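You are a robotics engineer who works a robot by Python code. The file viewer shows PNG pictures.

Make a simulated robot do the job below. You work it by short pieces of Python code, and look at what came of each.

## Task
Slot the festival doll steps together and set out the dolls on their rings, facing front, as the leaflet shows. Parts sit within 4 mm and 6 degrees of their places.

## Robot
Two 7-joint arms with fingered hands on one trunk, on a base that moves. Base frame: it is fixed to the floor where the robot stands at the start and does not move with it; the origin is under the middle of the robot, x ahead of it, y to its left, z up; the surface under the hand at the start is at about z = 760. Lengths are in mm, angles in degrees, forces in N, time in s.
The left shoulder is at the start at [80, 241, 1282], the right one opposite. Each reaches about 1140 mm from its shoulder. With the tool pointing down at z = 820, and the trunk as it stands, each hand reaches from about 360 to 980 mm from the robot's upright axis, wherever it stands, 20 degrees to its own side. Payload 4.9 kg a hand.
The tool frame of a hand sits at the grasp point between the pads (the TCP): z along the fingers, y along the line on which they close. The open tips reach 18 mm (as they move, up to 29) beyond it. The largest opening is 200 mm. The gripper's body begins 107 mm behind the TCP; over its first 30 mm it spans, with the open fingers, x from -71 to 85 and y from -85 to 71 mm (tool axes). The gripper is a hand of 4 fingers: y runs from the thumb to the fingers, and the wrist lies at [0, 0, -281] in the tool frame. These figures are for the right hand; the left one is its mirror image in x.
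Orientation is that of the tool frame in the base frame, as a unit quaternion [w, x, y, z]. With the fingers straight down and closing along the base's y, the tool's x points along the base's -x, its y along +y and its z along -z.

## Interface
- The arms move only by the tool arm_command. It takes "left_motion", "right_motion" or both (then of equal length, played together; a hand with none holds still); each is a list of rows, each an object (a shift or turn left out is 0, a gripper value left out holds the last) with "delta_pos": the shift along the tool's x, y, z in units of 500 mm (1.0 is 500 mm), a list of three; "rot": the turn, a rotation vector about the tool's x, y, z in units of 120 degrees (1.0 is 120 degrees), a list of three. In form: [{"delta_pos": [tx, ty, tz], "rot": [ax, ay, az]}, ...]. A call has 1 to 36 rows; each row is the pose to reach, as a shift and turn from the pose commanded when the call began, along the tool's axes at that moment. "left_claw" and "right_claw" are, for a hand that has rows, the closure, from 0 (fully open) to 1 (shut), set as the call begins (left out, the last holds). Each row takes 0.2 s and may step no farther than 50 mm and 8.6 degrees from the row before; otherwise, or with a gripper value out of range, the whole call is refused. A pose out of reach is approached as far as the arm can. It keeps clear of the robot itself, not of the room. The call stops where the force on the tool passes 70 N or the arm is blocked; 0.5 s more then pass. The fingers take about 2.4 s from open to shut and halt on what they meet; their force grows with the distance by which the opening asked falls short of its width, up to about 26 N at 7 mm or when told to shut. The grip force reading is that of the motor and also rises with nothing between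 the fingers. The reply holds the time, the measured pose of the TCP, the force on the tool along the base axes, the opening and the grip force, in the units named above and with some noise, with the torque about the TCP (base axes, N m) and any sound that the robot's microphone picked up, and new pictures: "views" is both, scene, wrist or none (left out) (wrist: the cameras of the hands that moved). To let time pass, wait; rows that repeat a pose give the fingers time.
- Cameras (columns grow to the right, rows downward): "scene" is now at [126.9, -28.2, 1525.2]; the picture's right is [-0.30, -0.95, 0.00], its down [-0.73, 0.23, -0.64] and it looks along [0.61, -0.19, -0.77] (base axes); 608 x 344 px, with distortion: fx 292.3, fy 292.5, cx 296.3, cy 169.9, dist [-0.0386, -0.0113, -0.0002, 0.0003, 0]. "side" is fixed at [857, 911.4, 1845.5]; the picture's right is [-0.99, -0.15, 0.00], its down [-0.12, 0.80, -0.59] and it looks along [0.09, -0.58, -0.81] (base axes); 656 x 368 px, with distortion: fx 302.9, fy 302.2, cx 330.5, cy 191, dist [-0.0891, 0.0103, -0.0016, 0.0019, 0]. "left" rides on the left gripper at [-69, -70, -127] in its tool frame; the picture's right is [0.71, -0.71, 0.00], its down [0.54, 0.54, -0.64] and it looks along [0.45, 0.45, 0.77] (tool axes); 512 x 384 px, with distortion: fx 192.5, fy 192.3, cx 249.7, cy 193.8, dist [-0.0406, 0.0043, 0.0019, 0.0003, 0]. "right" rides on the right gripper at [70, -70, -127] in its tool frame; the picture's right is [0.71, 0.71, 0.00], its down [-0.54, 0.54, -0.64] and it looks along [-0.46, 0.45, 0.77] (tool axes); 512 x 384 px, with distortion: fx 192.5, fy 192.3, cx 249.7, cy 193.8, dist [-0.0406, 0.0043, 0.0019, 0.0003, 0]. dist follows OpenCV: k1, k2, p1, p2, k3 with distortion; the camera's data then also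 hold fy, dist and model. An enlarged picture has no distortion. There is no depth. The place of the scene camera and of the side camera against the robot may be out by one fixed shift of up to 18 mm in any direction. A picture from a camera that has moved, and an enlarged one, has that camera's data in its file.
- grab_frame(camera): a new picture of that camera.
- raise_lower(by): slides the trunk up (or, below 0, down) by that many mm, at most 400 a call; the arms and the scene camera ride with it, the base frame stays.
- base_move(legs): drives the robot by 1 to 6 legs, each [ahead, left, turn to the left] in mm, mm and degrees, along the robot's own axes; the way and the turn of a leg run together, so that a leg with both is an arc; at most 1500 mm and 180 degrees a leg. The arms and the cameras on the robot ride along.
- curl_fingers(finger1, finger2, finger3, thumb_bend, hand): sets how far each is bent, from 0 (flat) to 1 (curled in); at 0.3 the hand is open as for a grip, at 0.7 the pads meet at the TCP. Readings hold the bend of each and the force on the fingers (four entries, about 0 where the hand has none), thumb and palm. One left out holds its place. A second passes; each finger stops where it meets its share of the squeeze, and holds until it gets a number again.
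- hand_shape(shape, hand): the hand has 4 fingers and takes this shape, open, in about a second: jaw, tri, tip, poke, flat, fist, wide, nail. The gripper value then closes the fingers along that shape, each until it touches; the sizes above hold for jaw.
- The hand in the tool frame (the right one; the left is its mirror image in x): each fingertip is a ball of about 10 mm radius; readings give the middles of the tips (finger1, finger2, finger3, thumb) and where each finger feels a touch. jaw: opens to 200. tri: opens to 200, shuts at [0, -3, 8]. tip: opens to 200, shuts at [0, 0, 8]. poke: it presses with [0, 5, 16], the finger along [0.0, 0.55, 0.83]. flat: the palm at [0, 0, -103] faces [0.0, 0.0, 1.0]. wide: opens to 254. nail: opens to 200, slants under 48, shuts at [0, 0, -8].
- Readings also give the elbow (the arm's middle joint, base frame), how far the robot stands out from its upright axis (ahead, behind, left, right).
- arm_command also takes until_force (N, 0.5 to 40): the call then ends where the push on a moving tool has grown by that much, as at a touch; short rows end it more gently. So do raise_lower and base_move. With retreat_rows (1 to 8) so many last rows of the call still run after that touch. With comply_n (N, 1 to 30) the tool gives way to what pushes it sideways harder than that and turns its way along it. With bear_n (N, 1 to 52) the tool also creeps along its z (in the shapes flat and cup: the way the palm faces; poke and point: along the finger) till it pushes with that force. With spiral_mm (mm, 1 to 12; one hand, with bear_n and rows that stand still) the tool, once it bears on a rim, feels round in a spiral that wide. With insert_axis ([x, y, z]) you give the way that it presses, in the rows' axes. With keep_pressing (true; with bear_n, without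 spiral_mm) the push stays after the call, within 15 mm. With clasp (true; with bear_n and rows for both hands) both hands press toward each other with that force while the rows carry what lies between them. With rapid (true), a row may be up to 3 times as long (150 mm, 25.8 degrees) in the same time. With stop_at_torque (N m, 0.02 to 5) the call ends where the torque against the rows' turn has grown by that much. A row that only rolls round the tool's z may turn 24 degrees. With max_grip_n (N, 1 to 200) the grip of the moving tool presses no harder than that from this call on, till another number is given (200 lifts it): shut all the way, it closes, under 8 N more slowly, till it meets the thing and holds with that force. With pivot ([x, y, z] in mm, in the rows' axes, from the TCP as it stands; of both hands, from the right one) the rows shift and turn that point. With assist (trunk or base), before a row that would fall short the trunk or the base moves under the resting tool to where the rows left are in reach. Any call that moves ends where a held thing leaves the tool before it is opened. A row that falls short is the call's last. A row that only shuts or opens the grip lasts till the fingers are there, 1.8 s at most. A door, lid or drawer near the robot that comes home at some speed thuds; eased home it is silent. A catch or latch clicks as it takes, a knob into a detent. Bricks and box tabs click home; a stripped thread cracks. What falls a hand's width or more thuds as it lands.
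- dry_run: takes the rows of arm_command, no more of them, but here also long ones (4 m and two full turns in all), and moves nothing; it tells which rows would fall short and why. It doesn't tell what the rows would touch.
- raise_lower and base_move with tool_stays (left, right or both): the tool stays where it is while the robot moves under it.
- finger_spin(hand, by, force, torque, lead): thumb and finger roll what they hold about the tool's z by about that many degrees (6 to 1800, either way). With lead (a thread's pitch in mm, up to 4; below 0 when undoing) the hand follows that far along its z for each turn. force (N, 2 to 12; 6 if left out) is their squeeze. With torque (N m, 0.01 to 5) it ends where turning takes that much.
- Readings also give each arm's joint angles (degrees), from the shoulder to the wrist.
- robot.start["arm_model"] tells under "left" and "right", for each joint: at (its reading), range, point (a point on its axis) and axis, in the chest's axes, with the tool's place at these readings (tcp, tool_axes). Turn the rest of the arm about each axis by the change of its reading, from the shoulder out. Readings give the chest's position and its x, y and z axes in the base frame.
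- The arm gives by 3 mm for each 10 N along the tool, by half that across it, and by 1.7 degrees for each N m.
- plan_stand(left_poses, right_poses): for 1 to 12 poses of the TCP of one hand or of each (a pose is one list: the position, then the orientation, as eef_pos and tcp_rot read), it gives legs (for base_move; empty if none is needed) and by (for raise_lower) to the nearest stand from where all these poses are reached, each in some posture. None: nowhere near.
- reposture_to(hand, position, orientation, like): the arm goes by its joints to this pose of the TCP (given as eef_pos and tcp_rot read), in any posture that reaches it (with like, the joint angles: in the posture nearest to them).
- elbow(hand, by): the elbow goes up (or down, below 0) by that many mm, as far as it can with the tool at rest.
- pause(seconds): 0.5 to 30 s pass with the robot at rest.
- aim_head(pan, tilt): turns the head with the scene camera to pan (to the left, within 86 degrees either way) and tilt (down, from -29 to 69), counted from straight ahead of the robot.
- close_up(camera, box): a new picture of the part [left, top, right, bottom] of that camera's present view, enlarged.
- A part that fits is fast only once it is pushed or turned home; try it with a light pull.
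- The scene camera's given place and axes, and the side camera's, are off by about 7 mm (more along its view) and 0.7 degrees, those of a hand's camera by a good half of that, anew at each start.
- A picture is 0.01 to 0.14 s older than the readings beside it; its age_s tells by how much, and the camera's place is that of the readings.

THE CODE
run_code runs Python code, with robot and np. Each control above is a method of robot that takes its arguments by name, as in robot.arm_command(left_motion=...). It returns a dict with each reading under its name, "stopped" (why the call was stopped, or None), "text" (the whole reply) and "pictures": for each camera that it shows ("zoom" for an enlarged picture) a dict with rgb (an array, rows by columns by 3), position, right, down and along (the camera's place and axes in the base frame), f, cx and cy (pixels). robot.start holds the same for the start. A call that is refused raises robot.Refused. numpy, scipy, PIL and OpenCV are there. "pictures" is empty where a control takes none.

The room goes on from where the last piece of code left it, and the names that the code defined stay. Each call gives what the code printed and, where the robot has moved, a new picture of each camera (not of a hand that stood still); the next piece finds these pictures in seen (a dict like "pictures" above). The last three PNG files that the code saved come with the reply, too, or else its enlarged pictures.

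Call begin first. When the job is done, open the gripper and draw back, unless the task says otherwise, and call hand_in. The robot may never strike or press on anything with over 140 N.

Request:
begin()

```text
The code runs in /workdir/runs/start0.
time_s: 0.0
left_eef_pos: [605.5, 290.5, 1087.3]
left_tcp_rot: [-0.001, -0.001, 1.0, 0.0]
left_force: [-0.7, -0.1, -0.4]
left_ft_torque: [0.02, -0.01, -0.02]
left_gripper_width: 199.8
left_finger_force: 0.1
left_shape: jaw
left_bend: [0.3, 0.3, 0.3, 0.3]
left_finger forces: [0.0, 0.0, 0.0, 0.0, 0.1, 0.0]
left_fingertips: [[-110.2, -0.3, 8.1], [0.5, 109.3, 8.6], [109.7, -0.3, 8.3], [-0.1, -109.9, 8.1]]
left_joint angles: [55.4, 76.9, -67.9, 115.4, 86.8, -115.3, 146.7]
left_elbow: [362.2, 583.3, 1195.3]
right_eef_pos: [649.5, -301.2, 1096.7]
right_tcp_rot: [-0.001, 0.0, 1.0, 0.0]
right_force: [0.9, -0.1, 0.6]
right_ft_torque: [0.04, 0.0, 0.01]
right_gripper_width: 199.9
right_finger_force: 0.1
right_shape: jaw
right_bend: [0.3, 0.3, 0.3, 0.3]
right_finger forces: [0.0, 0.0, 0.0, 0.0, 0.1, 0.1]
right_fingertips: [[108.5, 0.0, 8.6], [0.5, 108.6, 7.3], [-109.8, -0.2, 7.4], [-0.4, -110.4, 7.7]]
right_joint angles: [52.6, 78.1, -66.8, 107.6, 84.7, -115.3, -38.7]
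right_elbow: [374.7, -567.6, 1208.5]
trunk travel left (down, up): [-300.0, 540.0]
robot x, y, heading: [-2.0, -0.4, 0.1]
stands out: [770.0, 300.0, 672.0, 660.0]
chest position: [6.1, 0.2, 1282.4]
chest axes: [[1.0, 0.0, -0.0046], [0.0, 1.0, 0.0], [0.0046, 0.0, 1.0]]
head pan, tilt: [-17.4, 49.7]
at 0 s; pictures: scene, right, left, side
```

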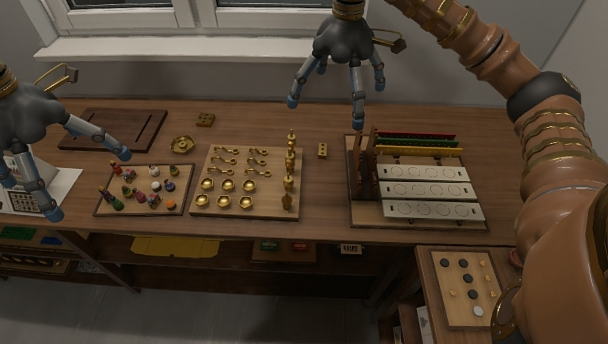

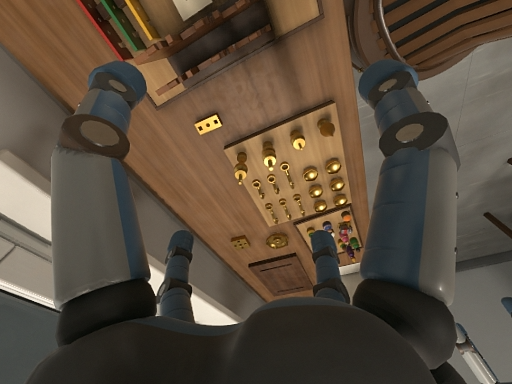

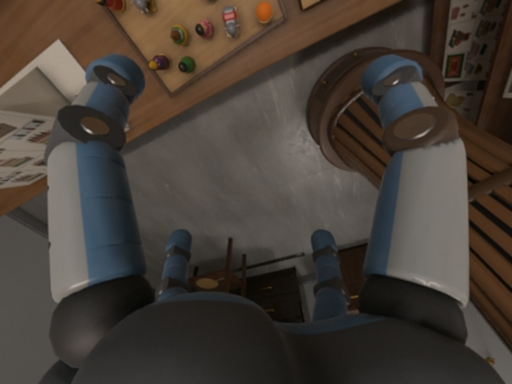

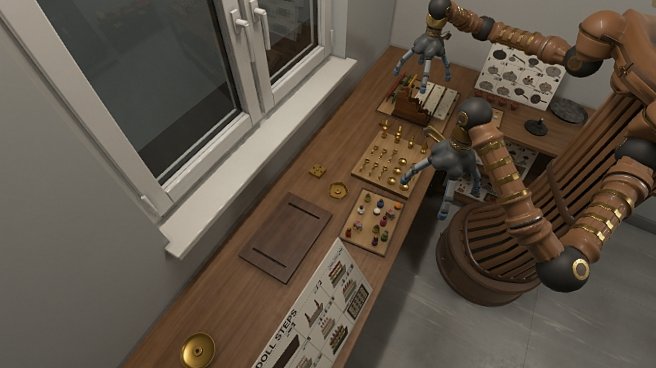

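```python
import json, os
from PIL import Image
print(robot.start.keys())
print(json.dumps(robot.start['arm_model']))
print(os.listdir('.'))
r=robot.close_up(camera='side',box=[240,225,400,368])
print(r['text'])
r=robot.close_up(camera='scene',box=[330,110,510,240])
r=robot.close_up(camera='scene',box=[50,100,230,230])
```

```text
dict_keys(['stopped', 'text', 'time_s', 'left_eef_pos', 'left_tcp_rot', 'left_force', 'left_ft_torque', 'left_gripper_width', 'left_finger_force', 'left_shape', 'left_bend', 'left_finger forces', 'left_fingertips', 'left_joint angles', 'left_elbow', 'right_eef_pos', 'right_tcp_rot', 'right_force', 'right_ft_torque', 'right_gripper_width', 'right_finger_force', 'right_shape', 'right_bend', 'right_finger forces', 'right_fingertips', 'right_joint angles', 'right_elbow', 'trunk travel left (down, up)', 'robot x, y, heading', 'stands out', 'chest position', 'chest axes', 'head pan, tilt', 'pictures', 'arm_model'])
{"left": {"at": [55.43, 76.86, -67.86, 115.44, 86.78, -115.3, 146.67], "range": [[-107.0, 107.0], [-66.0, 124.0], [-147.0, 147.0], [2.0, 147.0], [-164.0, 164.0], [-115.0, 115.0], [-172.0, 172.0]], "point": [[73.6, 241.0, 110.8], [74.1, 241.0, 0.5], [148.3, 348.5, -29.7], [355.2, 580.7, -84.7], [455.4, 502.8, -29.5], [593.9, 290.8, 91.6], [594.5, 290.8, 21.6]], "axis": [[-0.0046, 0.0, 1.0], [0.8234, -0.5674, 0.0038], [-0.5536, -0.8019, 0.2248], [0.1951, -0.3873, -0.9011], [-0.4933, 0.7553, -0.4314], [-0.8354, -0.5496, -0.0069], [-0.0083, 0.0, 1.0]], "slides": [false, false, false, false, false, false, false], "tcp": [596.2, 290.8, -189.1], "tool_axes": [[-1.0, -0.0001, -0.0083], [-0.0001, 1.0, 0.0], [0.0083, 0.0, -1.0]]}, "right": {"at": [52.55, 78.11, -66.8, 107.56, 84.72, -115.33, -38.67], "range": [[-107.0, 107.0], [-66.0, 124.0], [-147.0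, 147.0], [2.0, 147.0], [-164.0, 164.0], [-115.0, 115.0], [-172.0, 172.0]], "point": [[73.6, -240.9, 110.8], [74.1, -240.9, 0.5], [154.0, -345.2, -26.8], [372.7, -567.9, -74.3], [480.1, -499.1, -20.3], [637.6, -301.0, 101.0], [638.2, -301.0, 31.0]], "axis": [[0.0046, 0.0, -1.0], [-0.7939, -0.608, -0.0037], [0.5959, -0.7769, -0.2032], [-0.2018, -0.3898, 0.8985], [0.5612, 0.7058, 0.4323], [0.7807, -0.6249, 0.0067], [0.0083, -0.0003, -1.0]], "slides": [false, false, false, false, false, false, false], "tcp": [640.0, -301.1, -179.7], "tool_axes": [[-1.0, 0.0, -0.0083], [0.0, 1.0, -0.0003], [0.0083, -0.0003, -1.0]]}}
['now.json', '.link', '.new', '.mark', '.shown', 'printed.txt', 'pics']
2.46 times; it has an f, cx and cy of its own
at 0 s; pictures: 002_zoom.png, 003_zoom.png, 004_zoom.png
```

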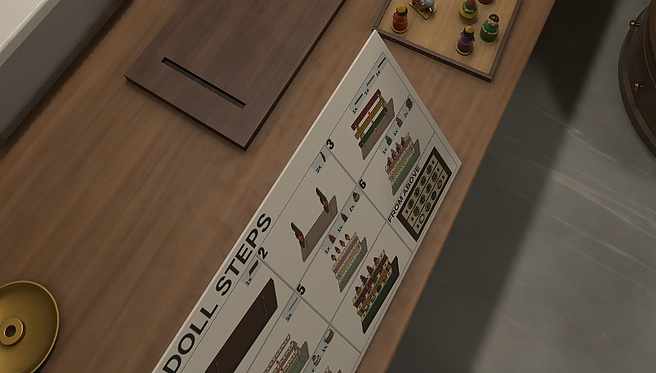

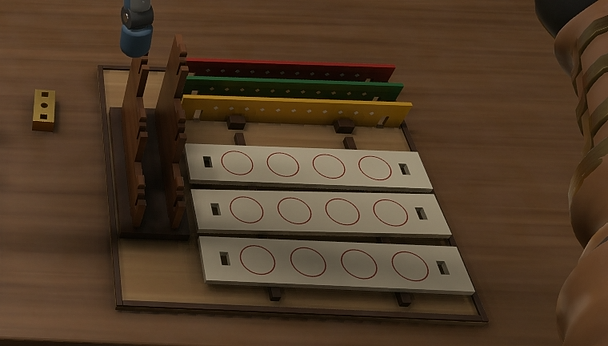

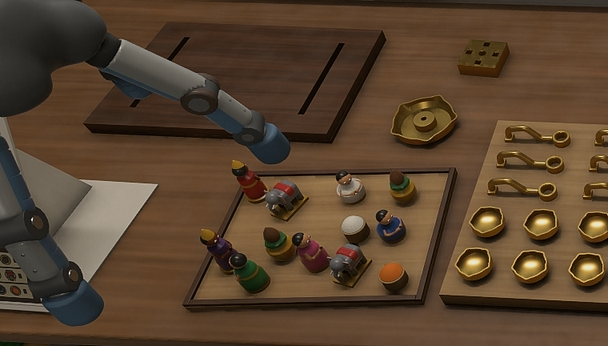

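```python
import numpy as np, cv2, time
from scipy.spatial.transform import Rotation as Rot
np.set_printoptions(precision=2, suppress=True, linewidth=150)
print(robot.start['pictures']['scene'].keys())
print({k:v for k,v in robot.start['pictures']['scene'].items() if k!='rgb'})
r=robot.aim_head(pan=45,tilt=42)
print(r['text'])
```

```text
dict_keys(['position', 'right', 'down', 'along', 'f', 'cx', 'cy', 'fy', 'dist', 'model', 'age_s', 'rgb'])
{'position': array([ 126.9,  -28.2, 1525.2]), 'right': array([-0.3 , -0.95,  0.  ]), 'down': array([-0.73,  0.23, -0.64]), 'along': array([ 0.61, -0.19, -0.77]), 'f': 292.3, 'cx': 296.3, 'cy': 169.9, 'fy': 292.5, 'dist': array([-0.04, -0.01, -0.  ,  0.  ,  0.  ]), 'model': 'radial', 'age_s': 0.043}
time_s: 1.7
left_eef_pos: [605.7, 290.8, 1087.5]
left_tcp_rot: [-0.001, -0.001, 1.0, 0.0]
left_force: [0.3, -0.3, 0.2]
left_ft_torque: [0.02, -0.01, 0.01]
left_gripper_width: 199.8
left_finger_force: 0.1
left_shape: jaw
left_bend: [0.3, 0.3, 0.3, 0.3]
left_finger forces: [0.0, 0.0, 0.0, 0.1, 0.0, 0.0]
left_fingertips: [[-110.2, -0.3, 8.1], [0.5, 109.3, 8.6], [109.7, -0.3, 8.3], [-0.1, -109.9, 8.1]]
left_joint angles: [55.4, 76.9, -67.8, 115.3, 86.8, -115.3, 146.6]
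left_elbow: [362.2, 583.3, 1195.3]
right_eef_pos: [649.7, -301.0, 1096.9]
right_tcp_rot: [-0.001, 0.0, 1.0, 0.0]
right_force: [0.4, -0.2, -0.1]
right_ft_torque: [0.01, 0.04, 0.01]
right_gripper_width: 199.9
right_finger_force: 0.2
right_shape: jaw
right_bend: [0.3, 0.3, 0.3, 0.3]
right_finger forces: [0.1, 0.0, 0.0, 0.1, 0.1, 0.0]
right_fingertips: [[108.5, 0.0, 8.6], [0.5, 108.6, 7.3], [-109.8, -0.2, 7.4], [-0.4, -110.4, 7.7]]
right_joint angles: [52.5, 78.1, -66.8, 107.5, 84.8, -115.4, -38.7]
right_elbow: [376.8, -569.1, 1208.7]
trunk travel left (down, up): [-300.0, 540.0]
robot x, y, heading: [-2.0, -0.4, 0.1]
stands out: [771.0, 300.0, 672.0, 659.0]
chest position: [6.1, 0.2, 1282.4]
chest axes: [[1.0, 0.0, -0.0046], [0.0, 1.0, 0.0], [0.0046, 0.0, 1.0]]
head pan, tilt: [44.9, 42.0]
at 2 s; pictures: scene, side
```

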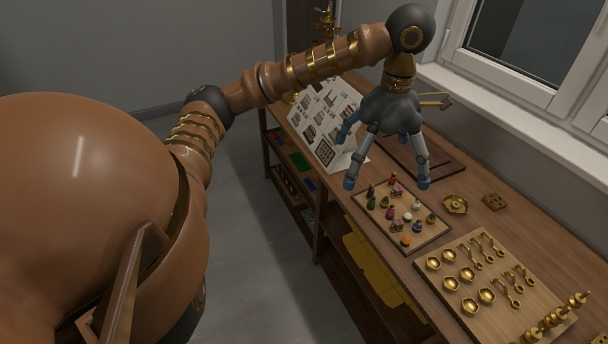

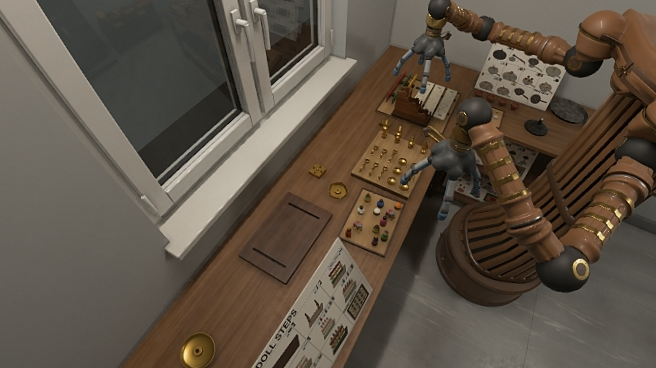

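```python
r=robot.close_up(camera='scene',box=[275,70,385,180])
r=robot.close_up(camera='side',box=[280,235,380,335])
r=robot.close_up(camera='side',box=[270,285,370,368])
```

```text
at 2 s; pictures: 007_zoom.png, 008_zoom.png, 009_zoom.png
```

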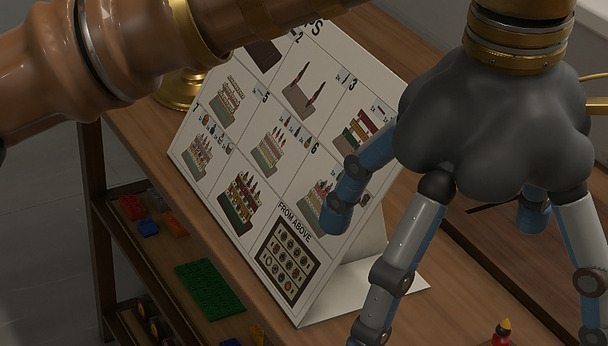

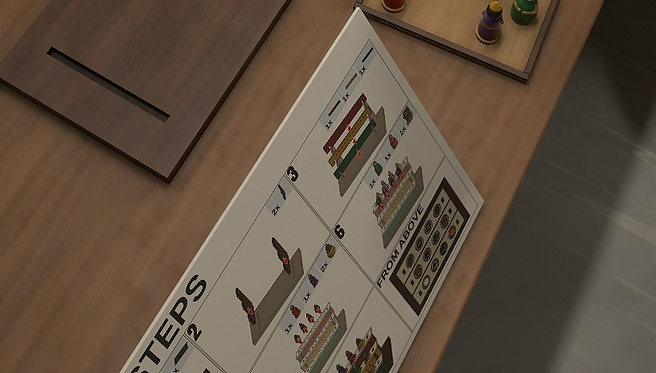

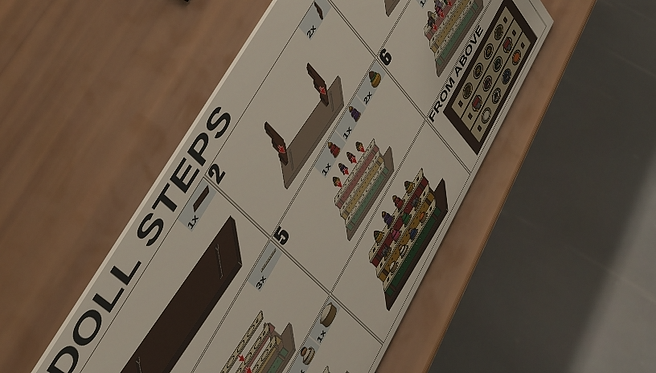

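```python
lib = r'''
import numpy as np, cv2, time
from PIL import Image
from scipy.spatial.transform import Rotation as Rot, Slerp
np.set_printoptions(precision=2, suppress=True, linewidth=150)
def axes(p):
    M=np.array([p['right'],p['down'],p['along']],float).T
    U,_,Vt=np.linalg.svd(M)
    return U@Vt
def Kof(p):
    return np.array([[p['f'],0,p['cx']],[0,p.get('fy',p['f']) or p['f'],p['cy']],[0,0,1.]])
def distof(p):
    d=p.get('dist',None)
    return np.zeros(5) if d is None else np.array(d,float)
def ray(p,u,v):
    n=cv2.undistortPoints(np.array([[[u,v]]],float),Kof(p),distof(p))[0,0]
    d=axes(p)@np.array([n[0],n[1],1.])
    return np.array(p['position'],float),d/np.linalg.norm(d)
def onz(p,u,v,z):
    o,d=ray(p,u,v)
    return o+d*(z-o[2])/d[2]
def proj(p,X):
    X=np.atleast_2d(np.array(X,float))
    Xc=(X-np.array(p['position']))@axes(p)
    uv,_=cv2.projectPoints(Xc,np.zeros(3),np.zeros(3),Kof(p),distof(p))
    return uv[:,0,:]
def tri(obs):
    A=np.zeros((3,3));b=np.zeros(3);rs=[]
    for p,u,v in obs:
        o,d=ray(p,u,v);M=np.eye(3)-np.outer(d,d);A+=M;b+=M@o;rs.append((o,M))
    X=np.linalg.solve(A,b)
    return X,[round(float(np.linalg.norm(M@(X-o))),1) for o,M in rs]
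def q2R(q): return Rot.from_quat([q[1],q[2],q[3],q[0]]).as_matrix()
def R2q(R):
    q=Rot.from_matrix(R).as_quat(); return [float(q[3]),float(q[0]),float(q[1]),float(q[2])]
def Rz(a): return Rot.from_euler('z',a,degrees=True).as_matrix()
def Rx(a): return Rot.from_euler('x',a,degrees=True).as_matrix()
def Ry(a): return Rot.from_euler('y',a,degrees=True).as_matrix()
DOWN=np.diag([-1.,1,-1])
def save(img,name,scale=1):
    im=Image.fromarray(np.ascontiguousarray(img))
    if scale!=1: im=im.resize((int(im.width*scale),int(im.height*scale)),Image.BICUBIC)
    im.save(name)
'''
open('lib.py','w').write(lib); exec(lib)
s0=robot.start['pictures']['scene']
print(s0['right'].tolist(), s0['along'].tolist())
for n,(u,v) in dict(edgeL=(0,222),edgeR=(510,246),backL=(70,100),backR=(500,108),baseA=(58,147),baseB=(149,151),baseC=(167,110),baseD=(86,108),trayA=(94,215),trayB=(184,215),trayC=(195,165),kitA=(351,226),kitB=(489,232),kitC=(344,134)).items():
    print(n,onz(s0,u,v,760))
sd=robot.start['pictures']['side']
for n,(u,v) in dict(baseA=(240,256),baseB=(287,283),baseC=(332,213),baseD=(289,193),leafBR=(372,289)).items():
    print(n,onz(sd,u,v,765))
```

```text
[-0.2997, -0.954, 0.0014] [0.6131, -0.1937, -0.7659]
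edgeL [813.53 731.42 760.  ]
edgeR [ 283.35 -722.6   760.  ]
backL [1427.52  618.37  760.  ]
backR [  808.99 -1159.45   760.  ]
baseA [1117.12  606.65  760.  ]
baseB [986.12 265.03 760.  ]
baseC [1211.94  195.77  760.  ]
baseD [1339.57  536.03  760.  ]
trayA [752.57 429.18 760.  ]
trayB [670.62 158.27 760.  ]
trayC [866.04 108.31 760.  ]
kitA [ 485.09 -311.07  760.  ]
kitB [ 340.43 -693.87  760.  ]
kitC [ 855.72 -449.16  760.  ]
baseA [1274.2  500.7  765. ]
baseB [1069.93  574.55  765.  ]
baseC [953.15 252.16 765.  ]
baseD [1155.13  179.45  765.  ]
leafBR [762.5  548.85 765.  ]
at 2 s; pictures: none, as the robot has not moved
```

```python
s1=seen['scene'] if 'scene' in seen else None
print(seen.keys())
s1=robot.grab_frame(camera='scene')['pictures']['scene']
print(tri([(s1,362,96),(sd,339,237)]))
print(tri([(s1,329,174),(sd,372,289)]))
r=robot.aim_head(pan=75,tilt=35); s2=r['pictures']['scene']; save(s2['rgb'],'a.png',1.5)
r=robot.aim_head(pan=-70,tilt=45); s3=r['pictures']['scene']; save(s3['rgb'],'b.png',1.5)
```

```text
dict_keys(['scene', 'right', 'left', 'side'])
(array([ 886.57,  528.98, 1079.07]), [11.0, 11.0])
(array([765.01, 555.85, 787.6 ]), [0.8, 0.8])
at 6 s; pictures: scene, side, a.png, b.png
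```

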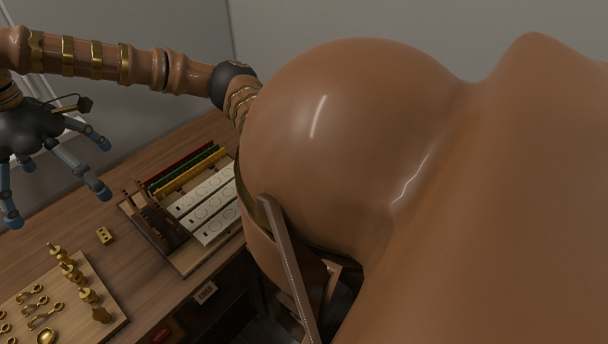

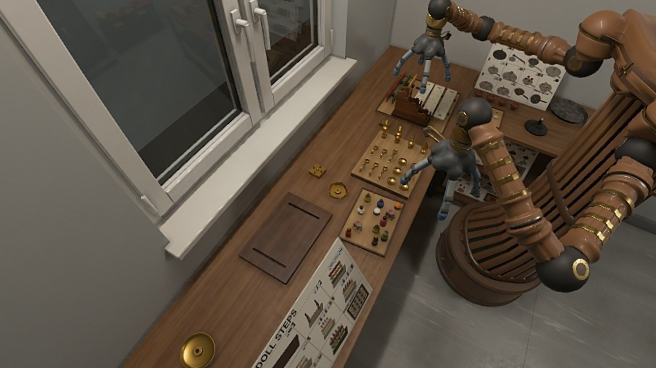

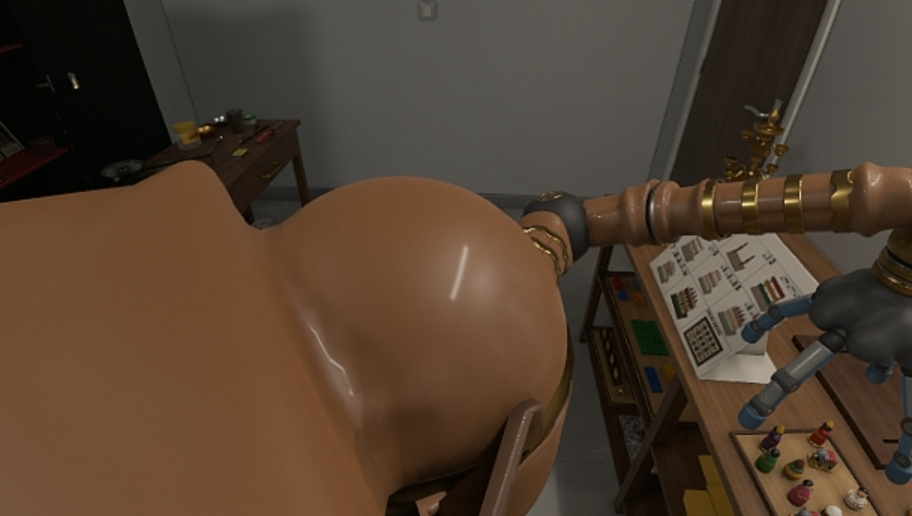

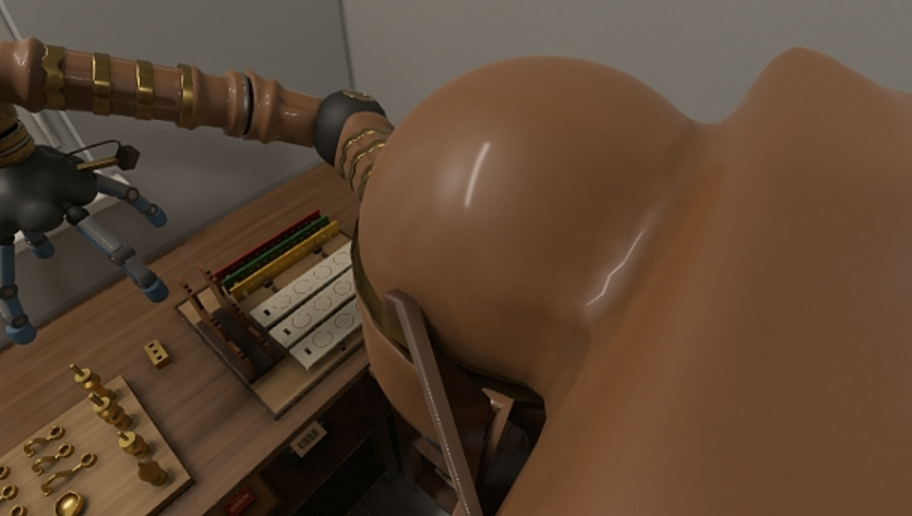

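```python
r=robot.raise_lower(by=130)
r=robot.aim_head(pan=10,tilt=42)
# target in table frame X'=-80,Y'=850
T=Rz(-20)
tg=T@np.array([-80,850,0]); print(tg)
r=robot.base_move(legs=[[0,400,0],[0,0,-20],[ -80+400*0.342, 850-400*0.94,0]])
print(r['text'])
```

```text
[215.54 826.1    0.  ]
time_s: 16.1
left_eef_pos: [874.9, 878.6, 1218.5]
left_tcp_rot: [-0.001, 0.171, 0.985, 0.001]
left_force: [-0.6, -0.1, 0.9]
left_ft_torque: [0.01, -0.02, 0.01]
left_gripper_width: 199.8
left_finger_force: 0.0
left_shape: jaw
left_bend: [0.3, 0.3, 0.3, 0.3]
left_finger forces: [0.0, 0.1, 0.0, 0.0, 0.0, 0.1]
left_fingertips: [[-110.2, -0.3, 8.1], [0.5, 109.3, 8.6], [109.7, -0.3, 8.3], [-0.1, -109.9, 8.1]]
left_joint angles: [55.4, 76.9, -67.7, 115.5, 87.0, -115.4, 146.7]
left_elbow: [744.4, 1237.1, 1321.7]
right_eef_pos: [714.8, 306.1, 1225.8]
right_tcp_rot: [-0.001, 0.172, 0.985, 0.0]
right_force: [0.6, -0.1, 0.8]
right_ft_torque: [0.0, -0.01, -0.01]
right_gripper_width: 199.9
right_finger_force: 0.0
right_shape: jaw
right_bend: [0.3, 0.3, 0.3, 0.3]
right_finger forces: [0.0, 0.1, 0.0, 0.1, 0.0, 0.1]
right_fingertips: [[108.5, 0.0, 8.6], [0.5, 108.6, 7.3], [-109.8, -0.2, 7.4], [-0.4, -110.4, 7.7]]
right_joint angles: [52.5, 78.1, -66.6, 107.6, 84.8, -115.6, -38.6]
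right_elbow: [370.9, 149.3, 1333.4]
trunk travel left (down, up): [-429.0, 411.0]
robot x, y, heading: [203.6, 808.6, -19.7]
stands out: [770.0, 300.0, 670.0, 661.0]
chest position: [211.8, 808.4, 1410.5]
chest axes: [[0.9409, -0.3387, -0.0045], [0.3387, 0.9409, 0.0013], [0.0038, -0.0027, 1.0]]
head pan, tilt: [9.9, 41.9]
at 16 s; pictures: scene, right, left, side
```

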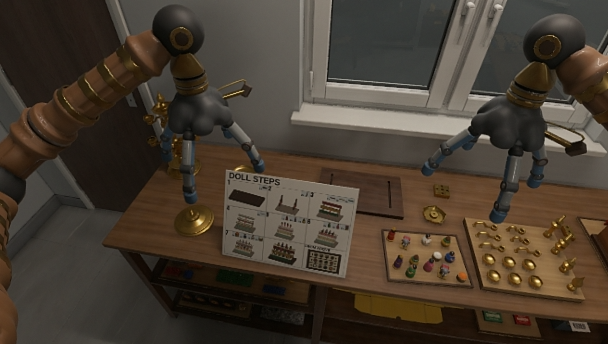

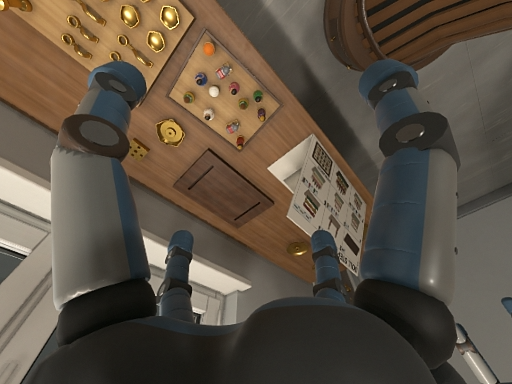

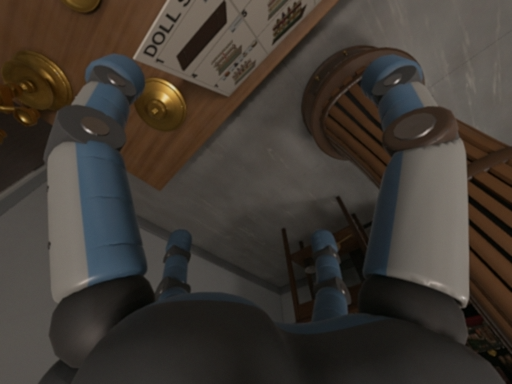

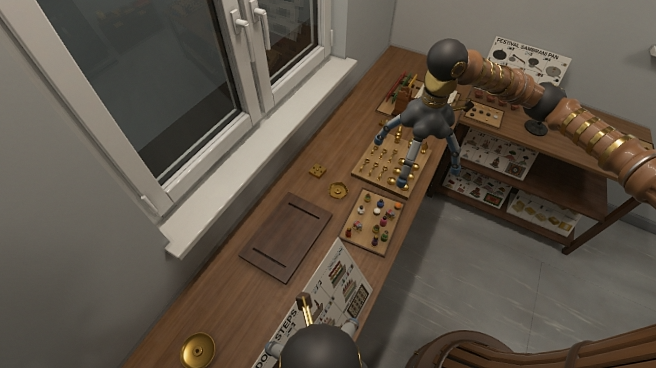

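```python
Z=[]
for i,box in enumerate([[220,165,365,280],[220,170,320,226],[270,182,370,238],[215,222,315,278],[265,226,365,282],[218,196,318,252]]):
    r=robot.close_up(camera='scene',box=box); Z.append(r['pictures']['zoom'])
save(Z[0]['rgb'],'a.png',2)
save(np.vstack([Z[1]['rgb'],Z[2]['rgb']]),'b.png',2)
save(np.vstack([Z[3]['rgb'],Z[4]['rgb']]),'c.png',2)
```

```text
at 16 s; pictures: a.png, b.png, c.png
```

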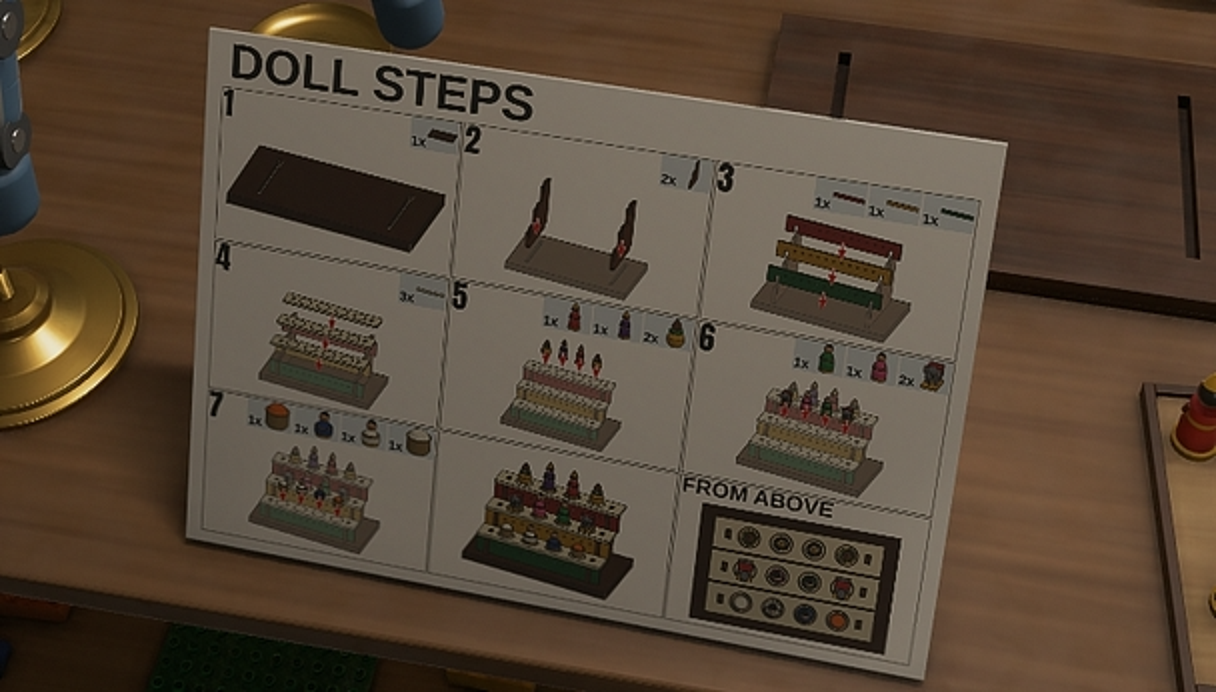

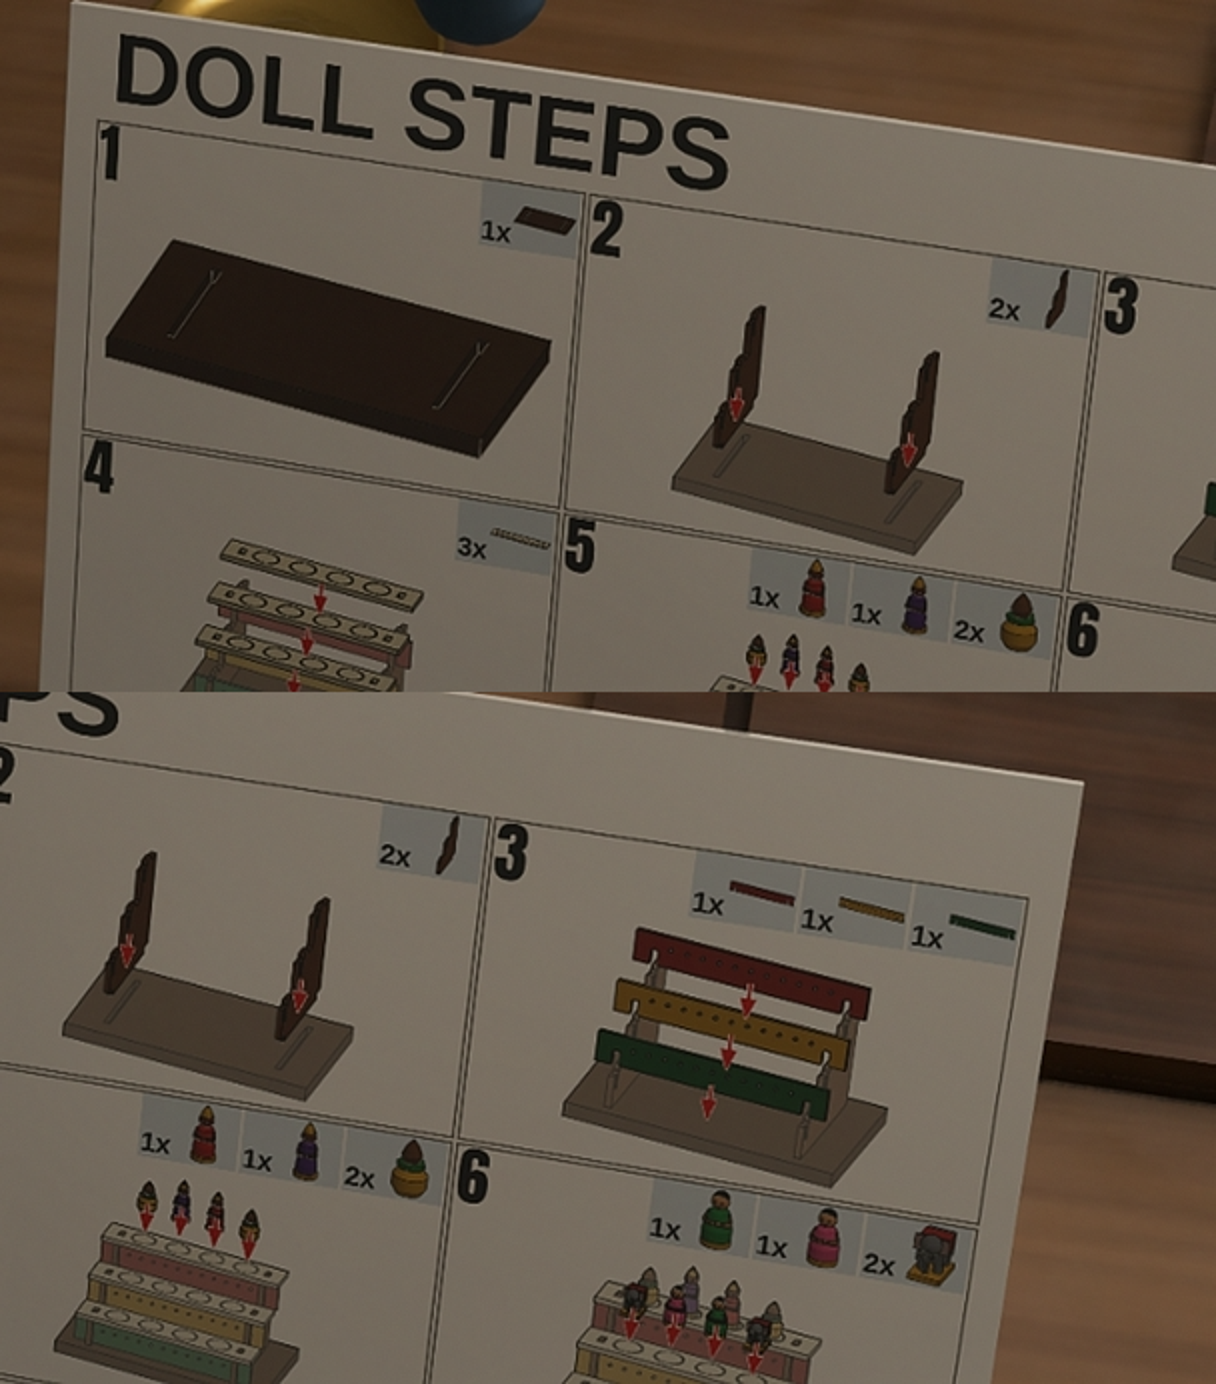

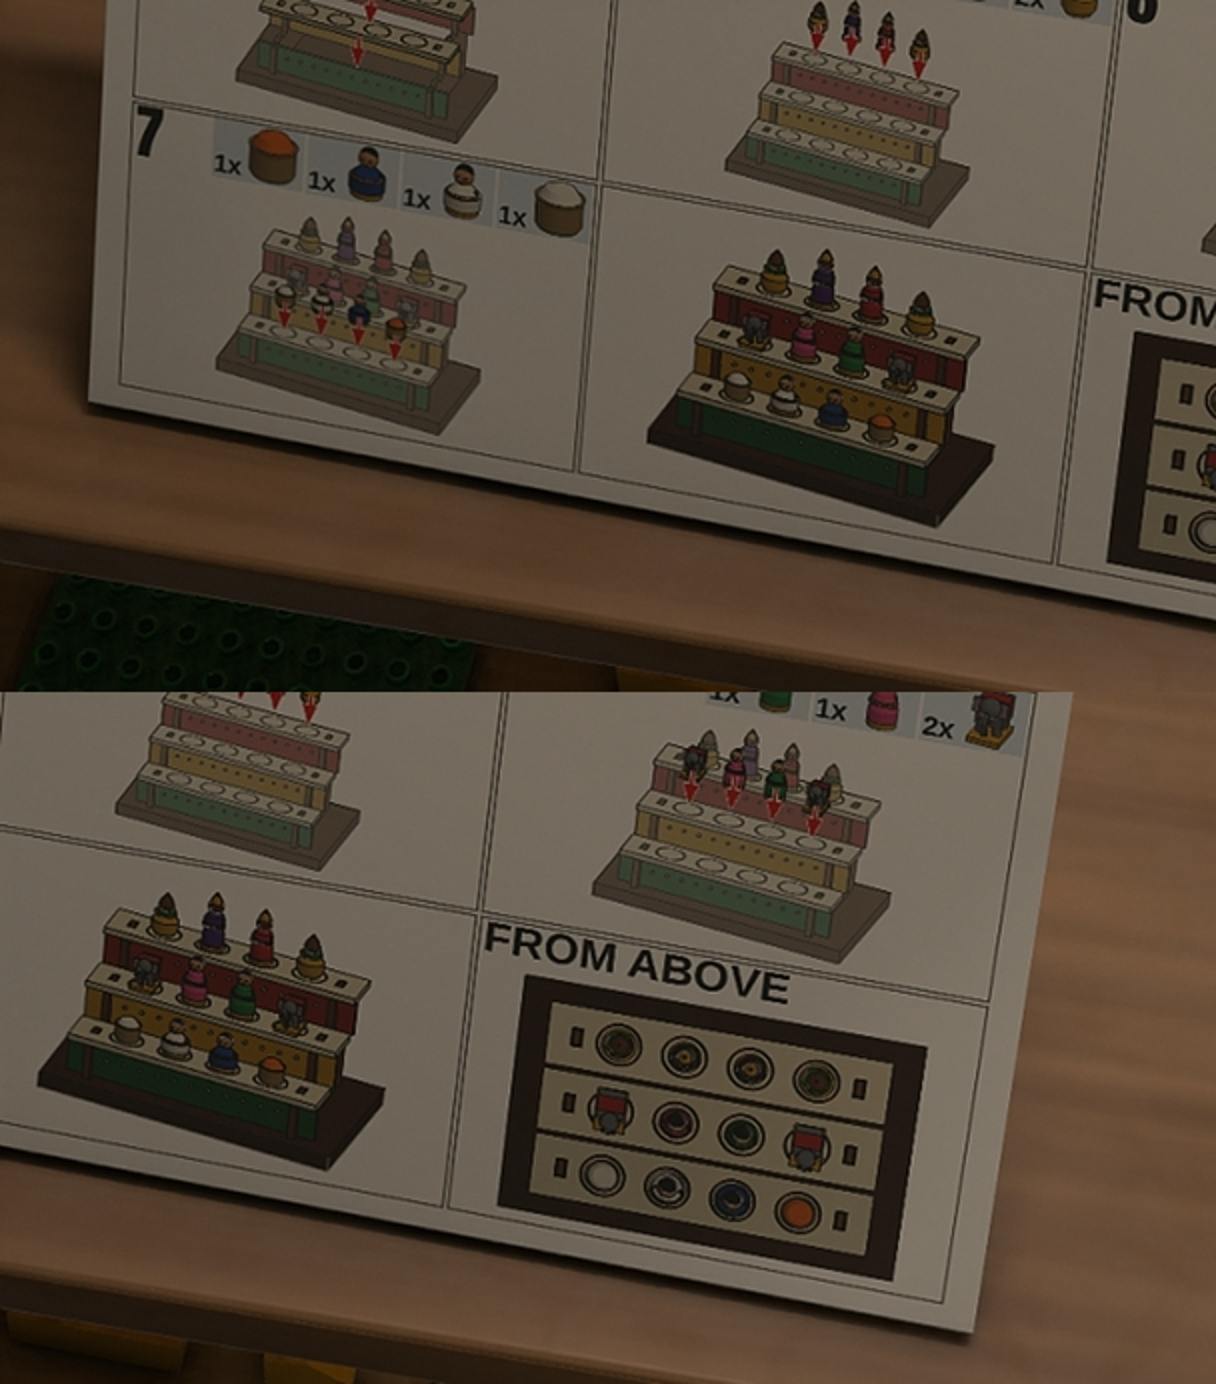

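```python
def bright(img,g=0.7,gain=1.3):
    return np.clip(255*((img/255.)*gain)**g,0,255).astype(np.uint8)
def zoom(cam,box):
    return robot.close_up(camera=cam,box=[float(b) for b in box])['pictures']['zoom']
Z=[zoom('scene',b) for b in ([262,240,302,268],[300,245,345,276],[305,190,350,224],[270,190,310,218],[230,205,272,237],[310,215,348,250])]
for z in Z: print(z['rgb'].shape,z['f'])
save(bright(np.vstack([Z[0]['rgb'],Z[1]['rgb']])),'a.png',2)
save(bright(np.vstack([Z[2]['rgb'],Z[3]['rgb']])),'b.png',2)
save(bright(np.vstack([Z[4]['rgb'],Z[5]['rgb']])),'c.png',2)
```

```text
(346, 608, 3) 3571.6
(346, 608, 3) 3212.3
(346, 608, 3) 2958.5
(346, 608, 3) 3607.2
(346, 608, 3) 3129.0
(346, 608, 3) 2864.8
at 16 s; pictures: a.png, b.png, c.png
```

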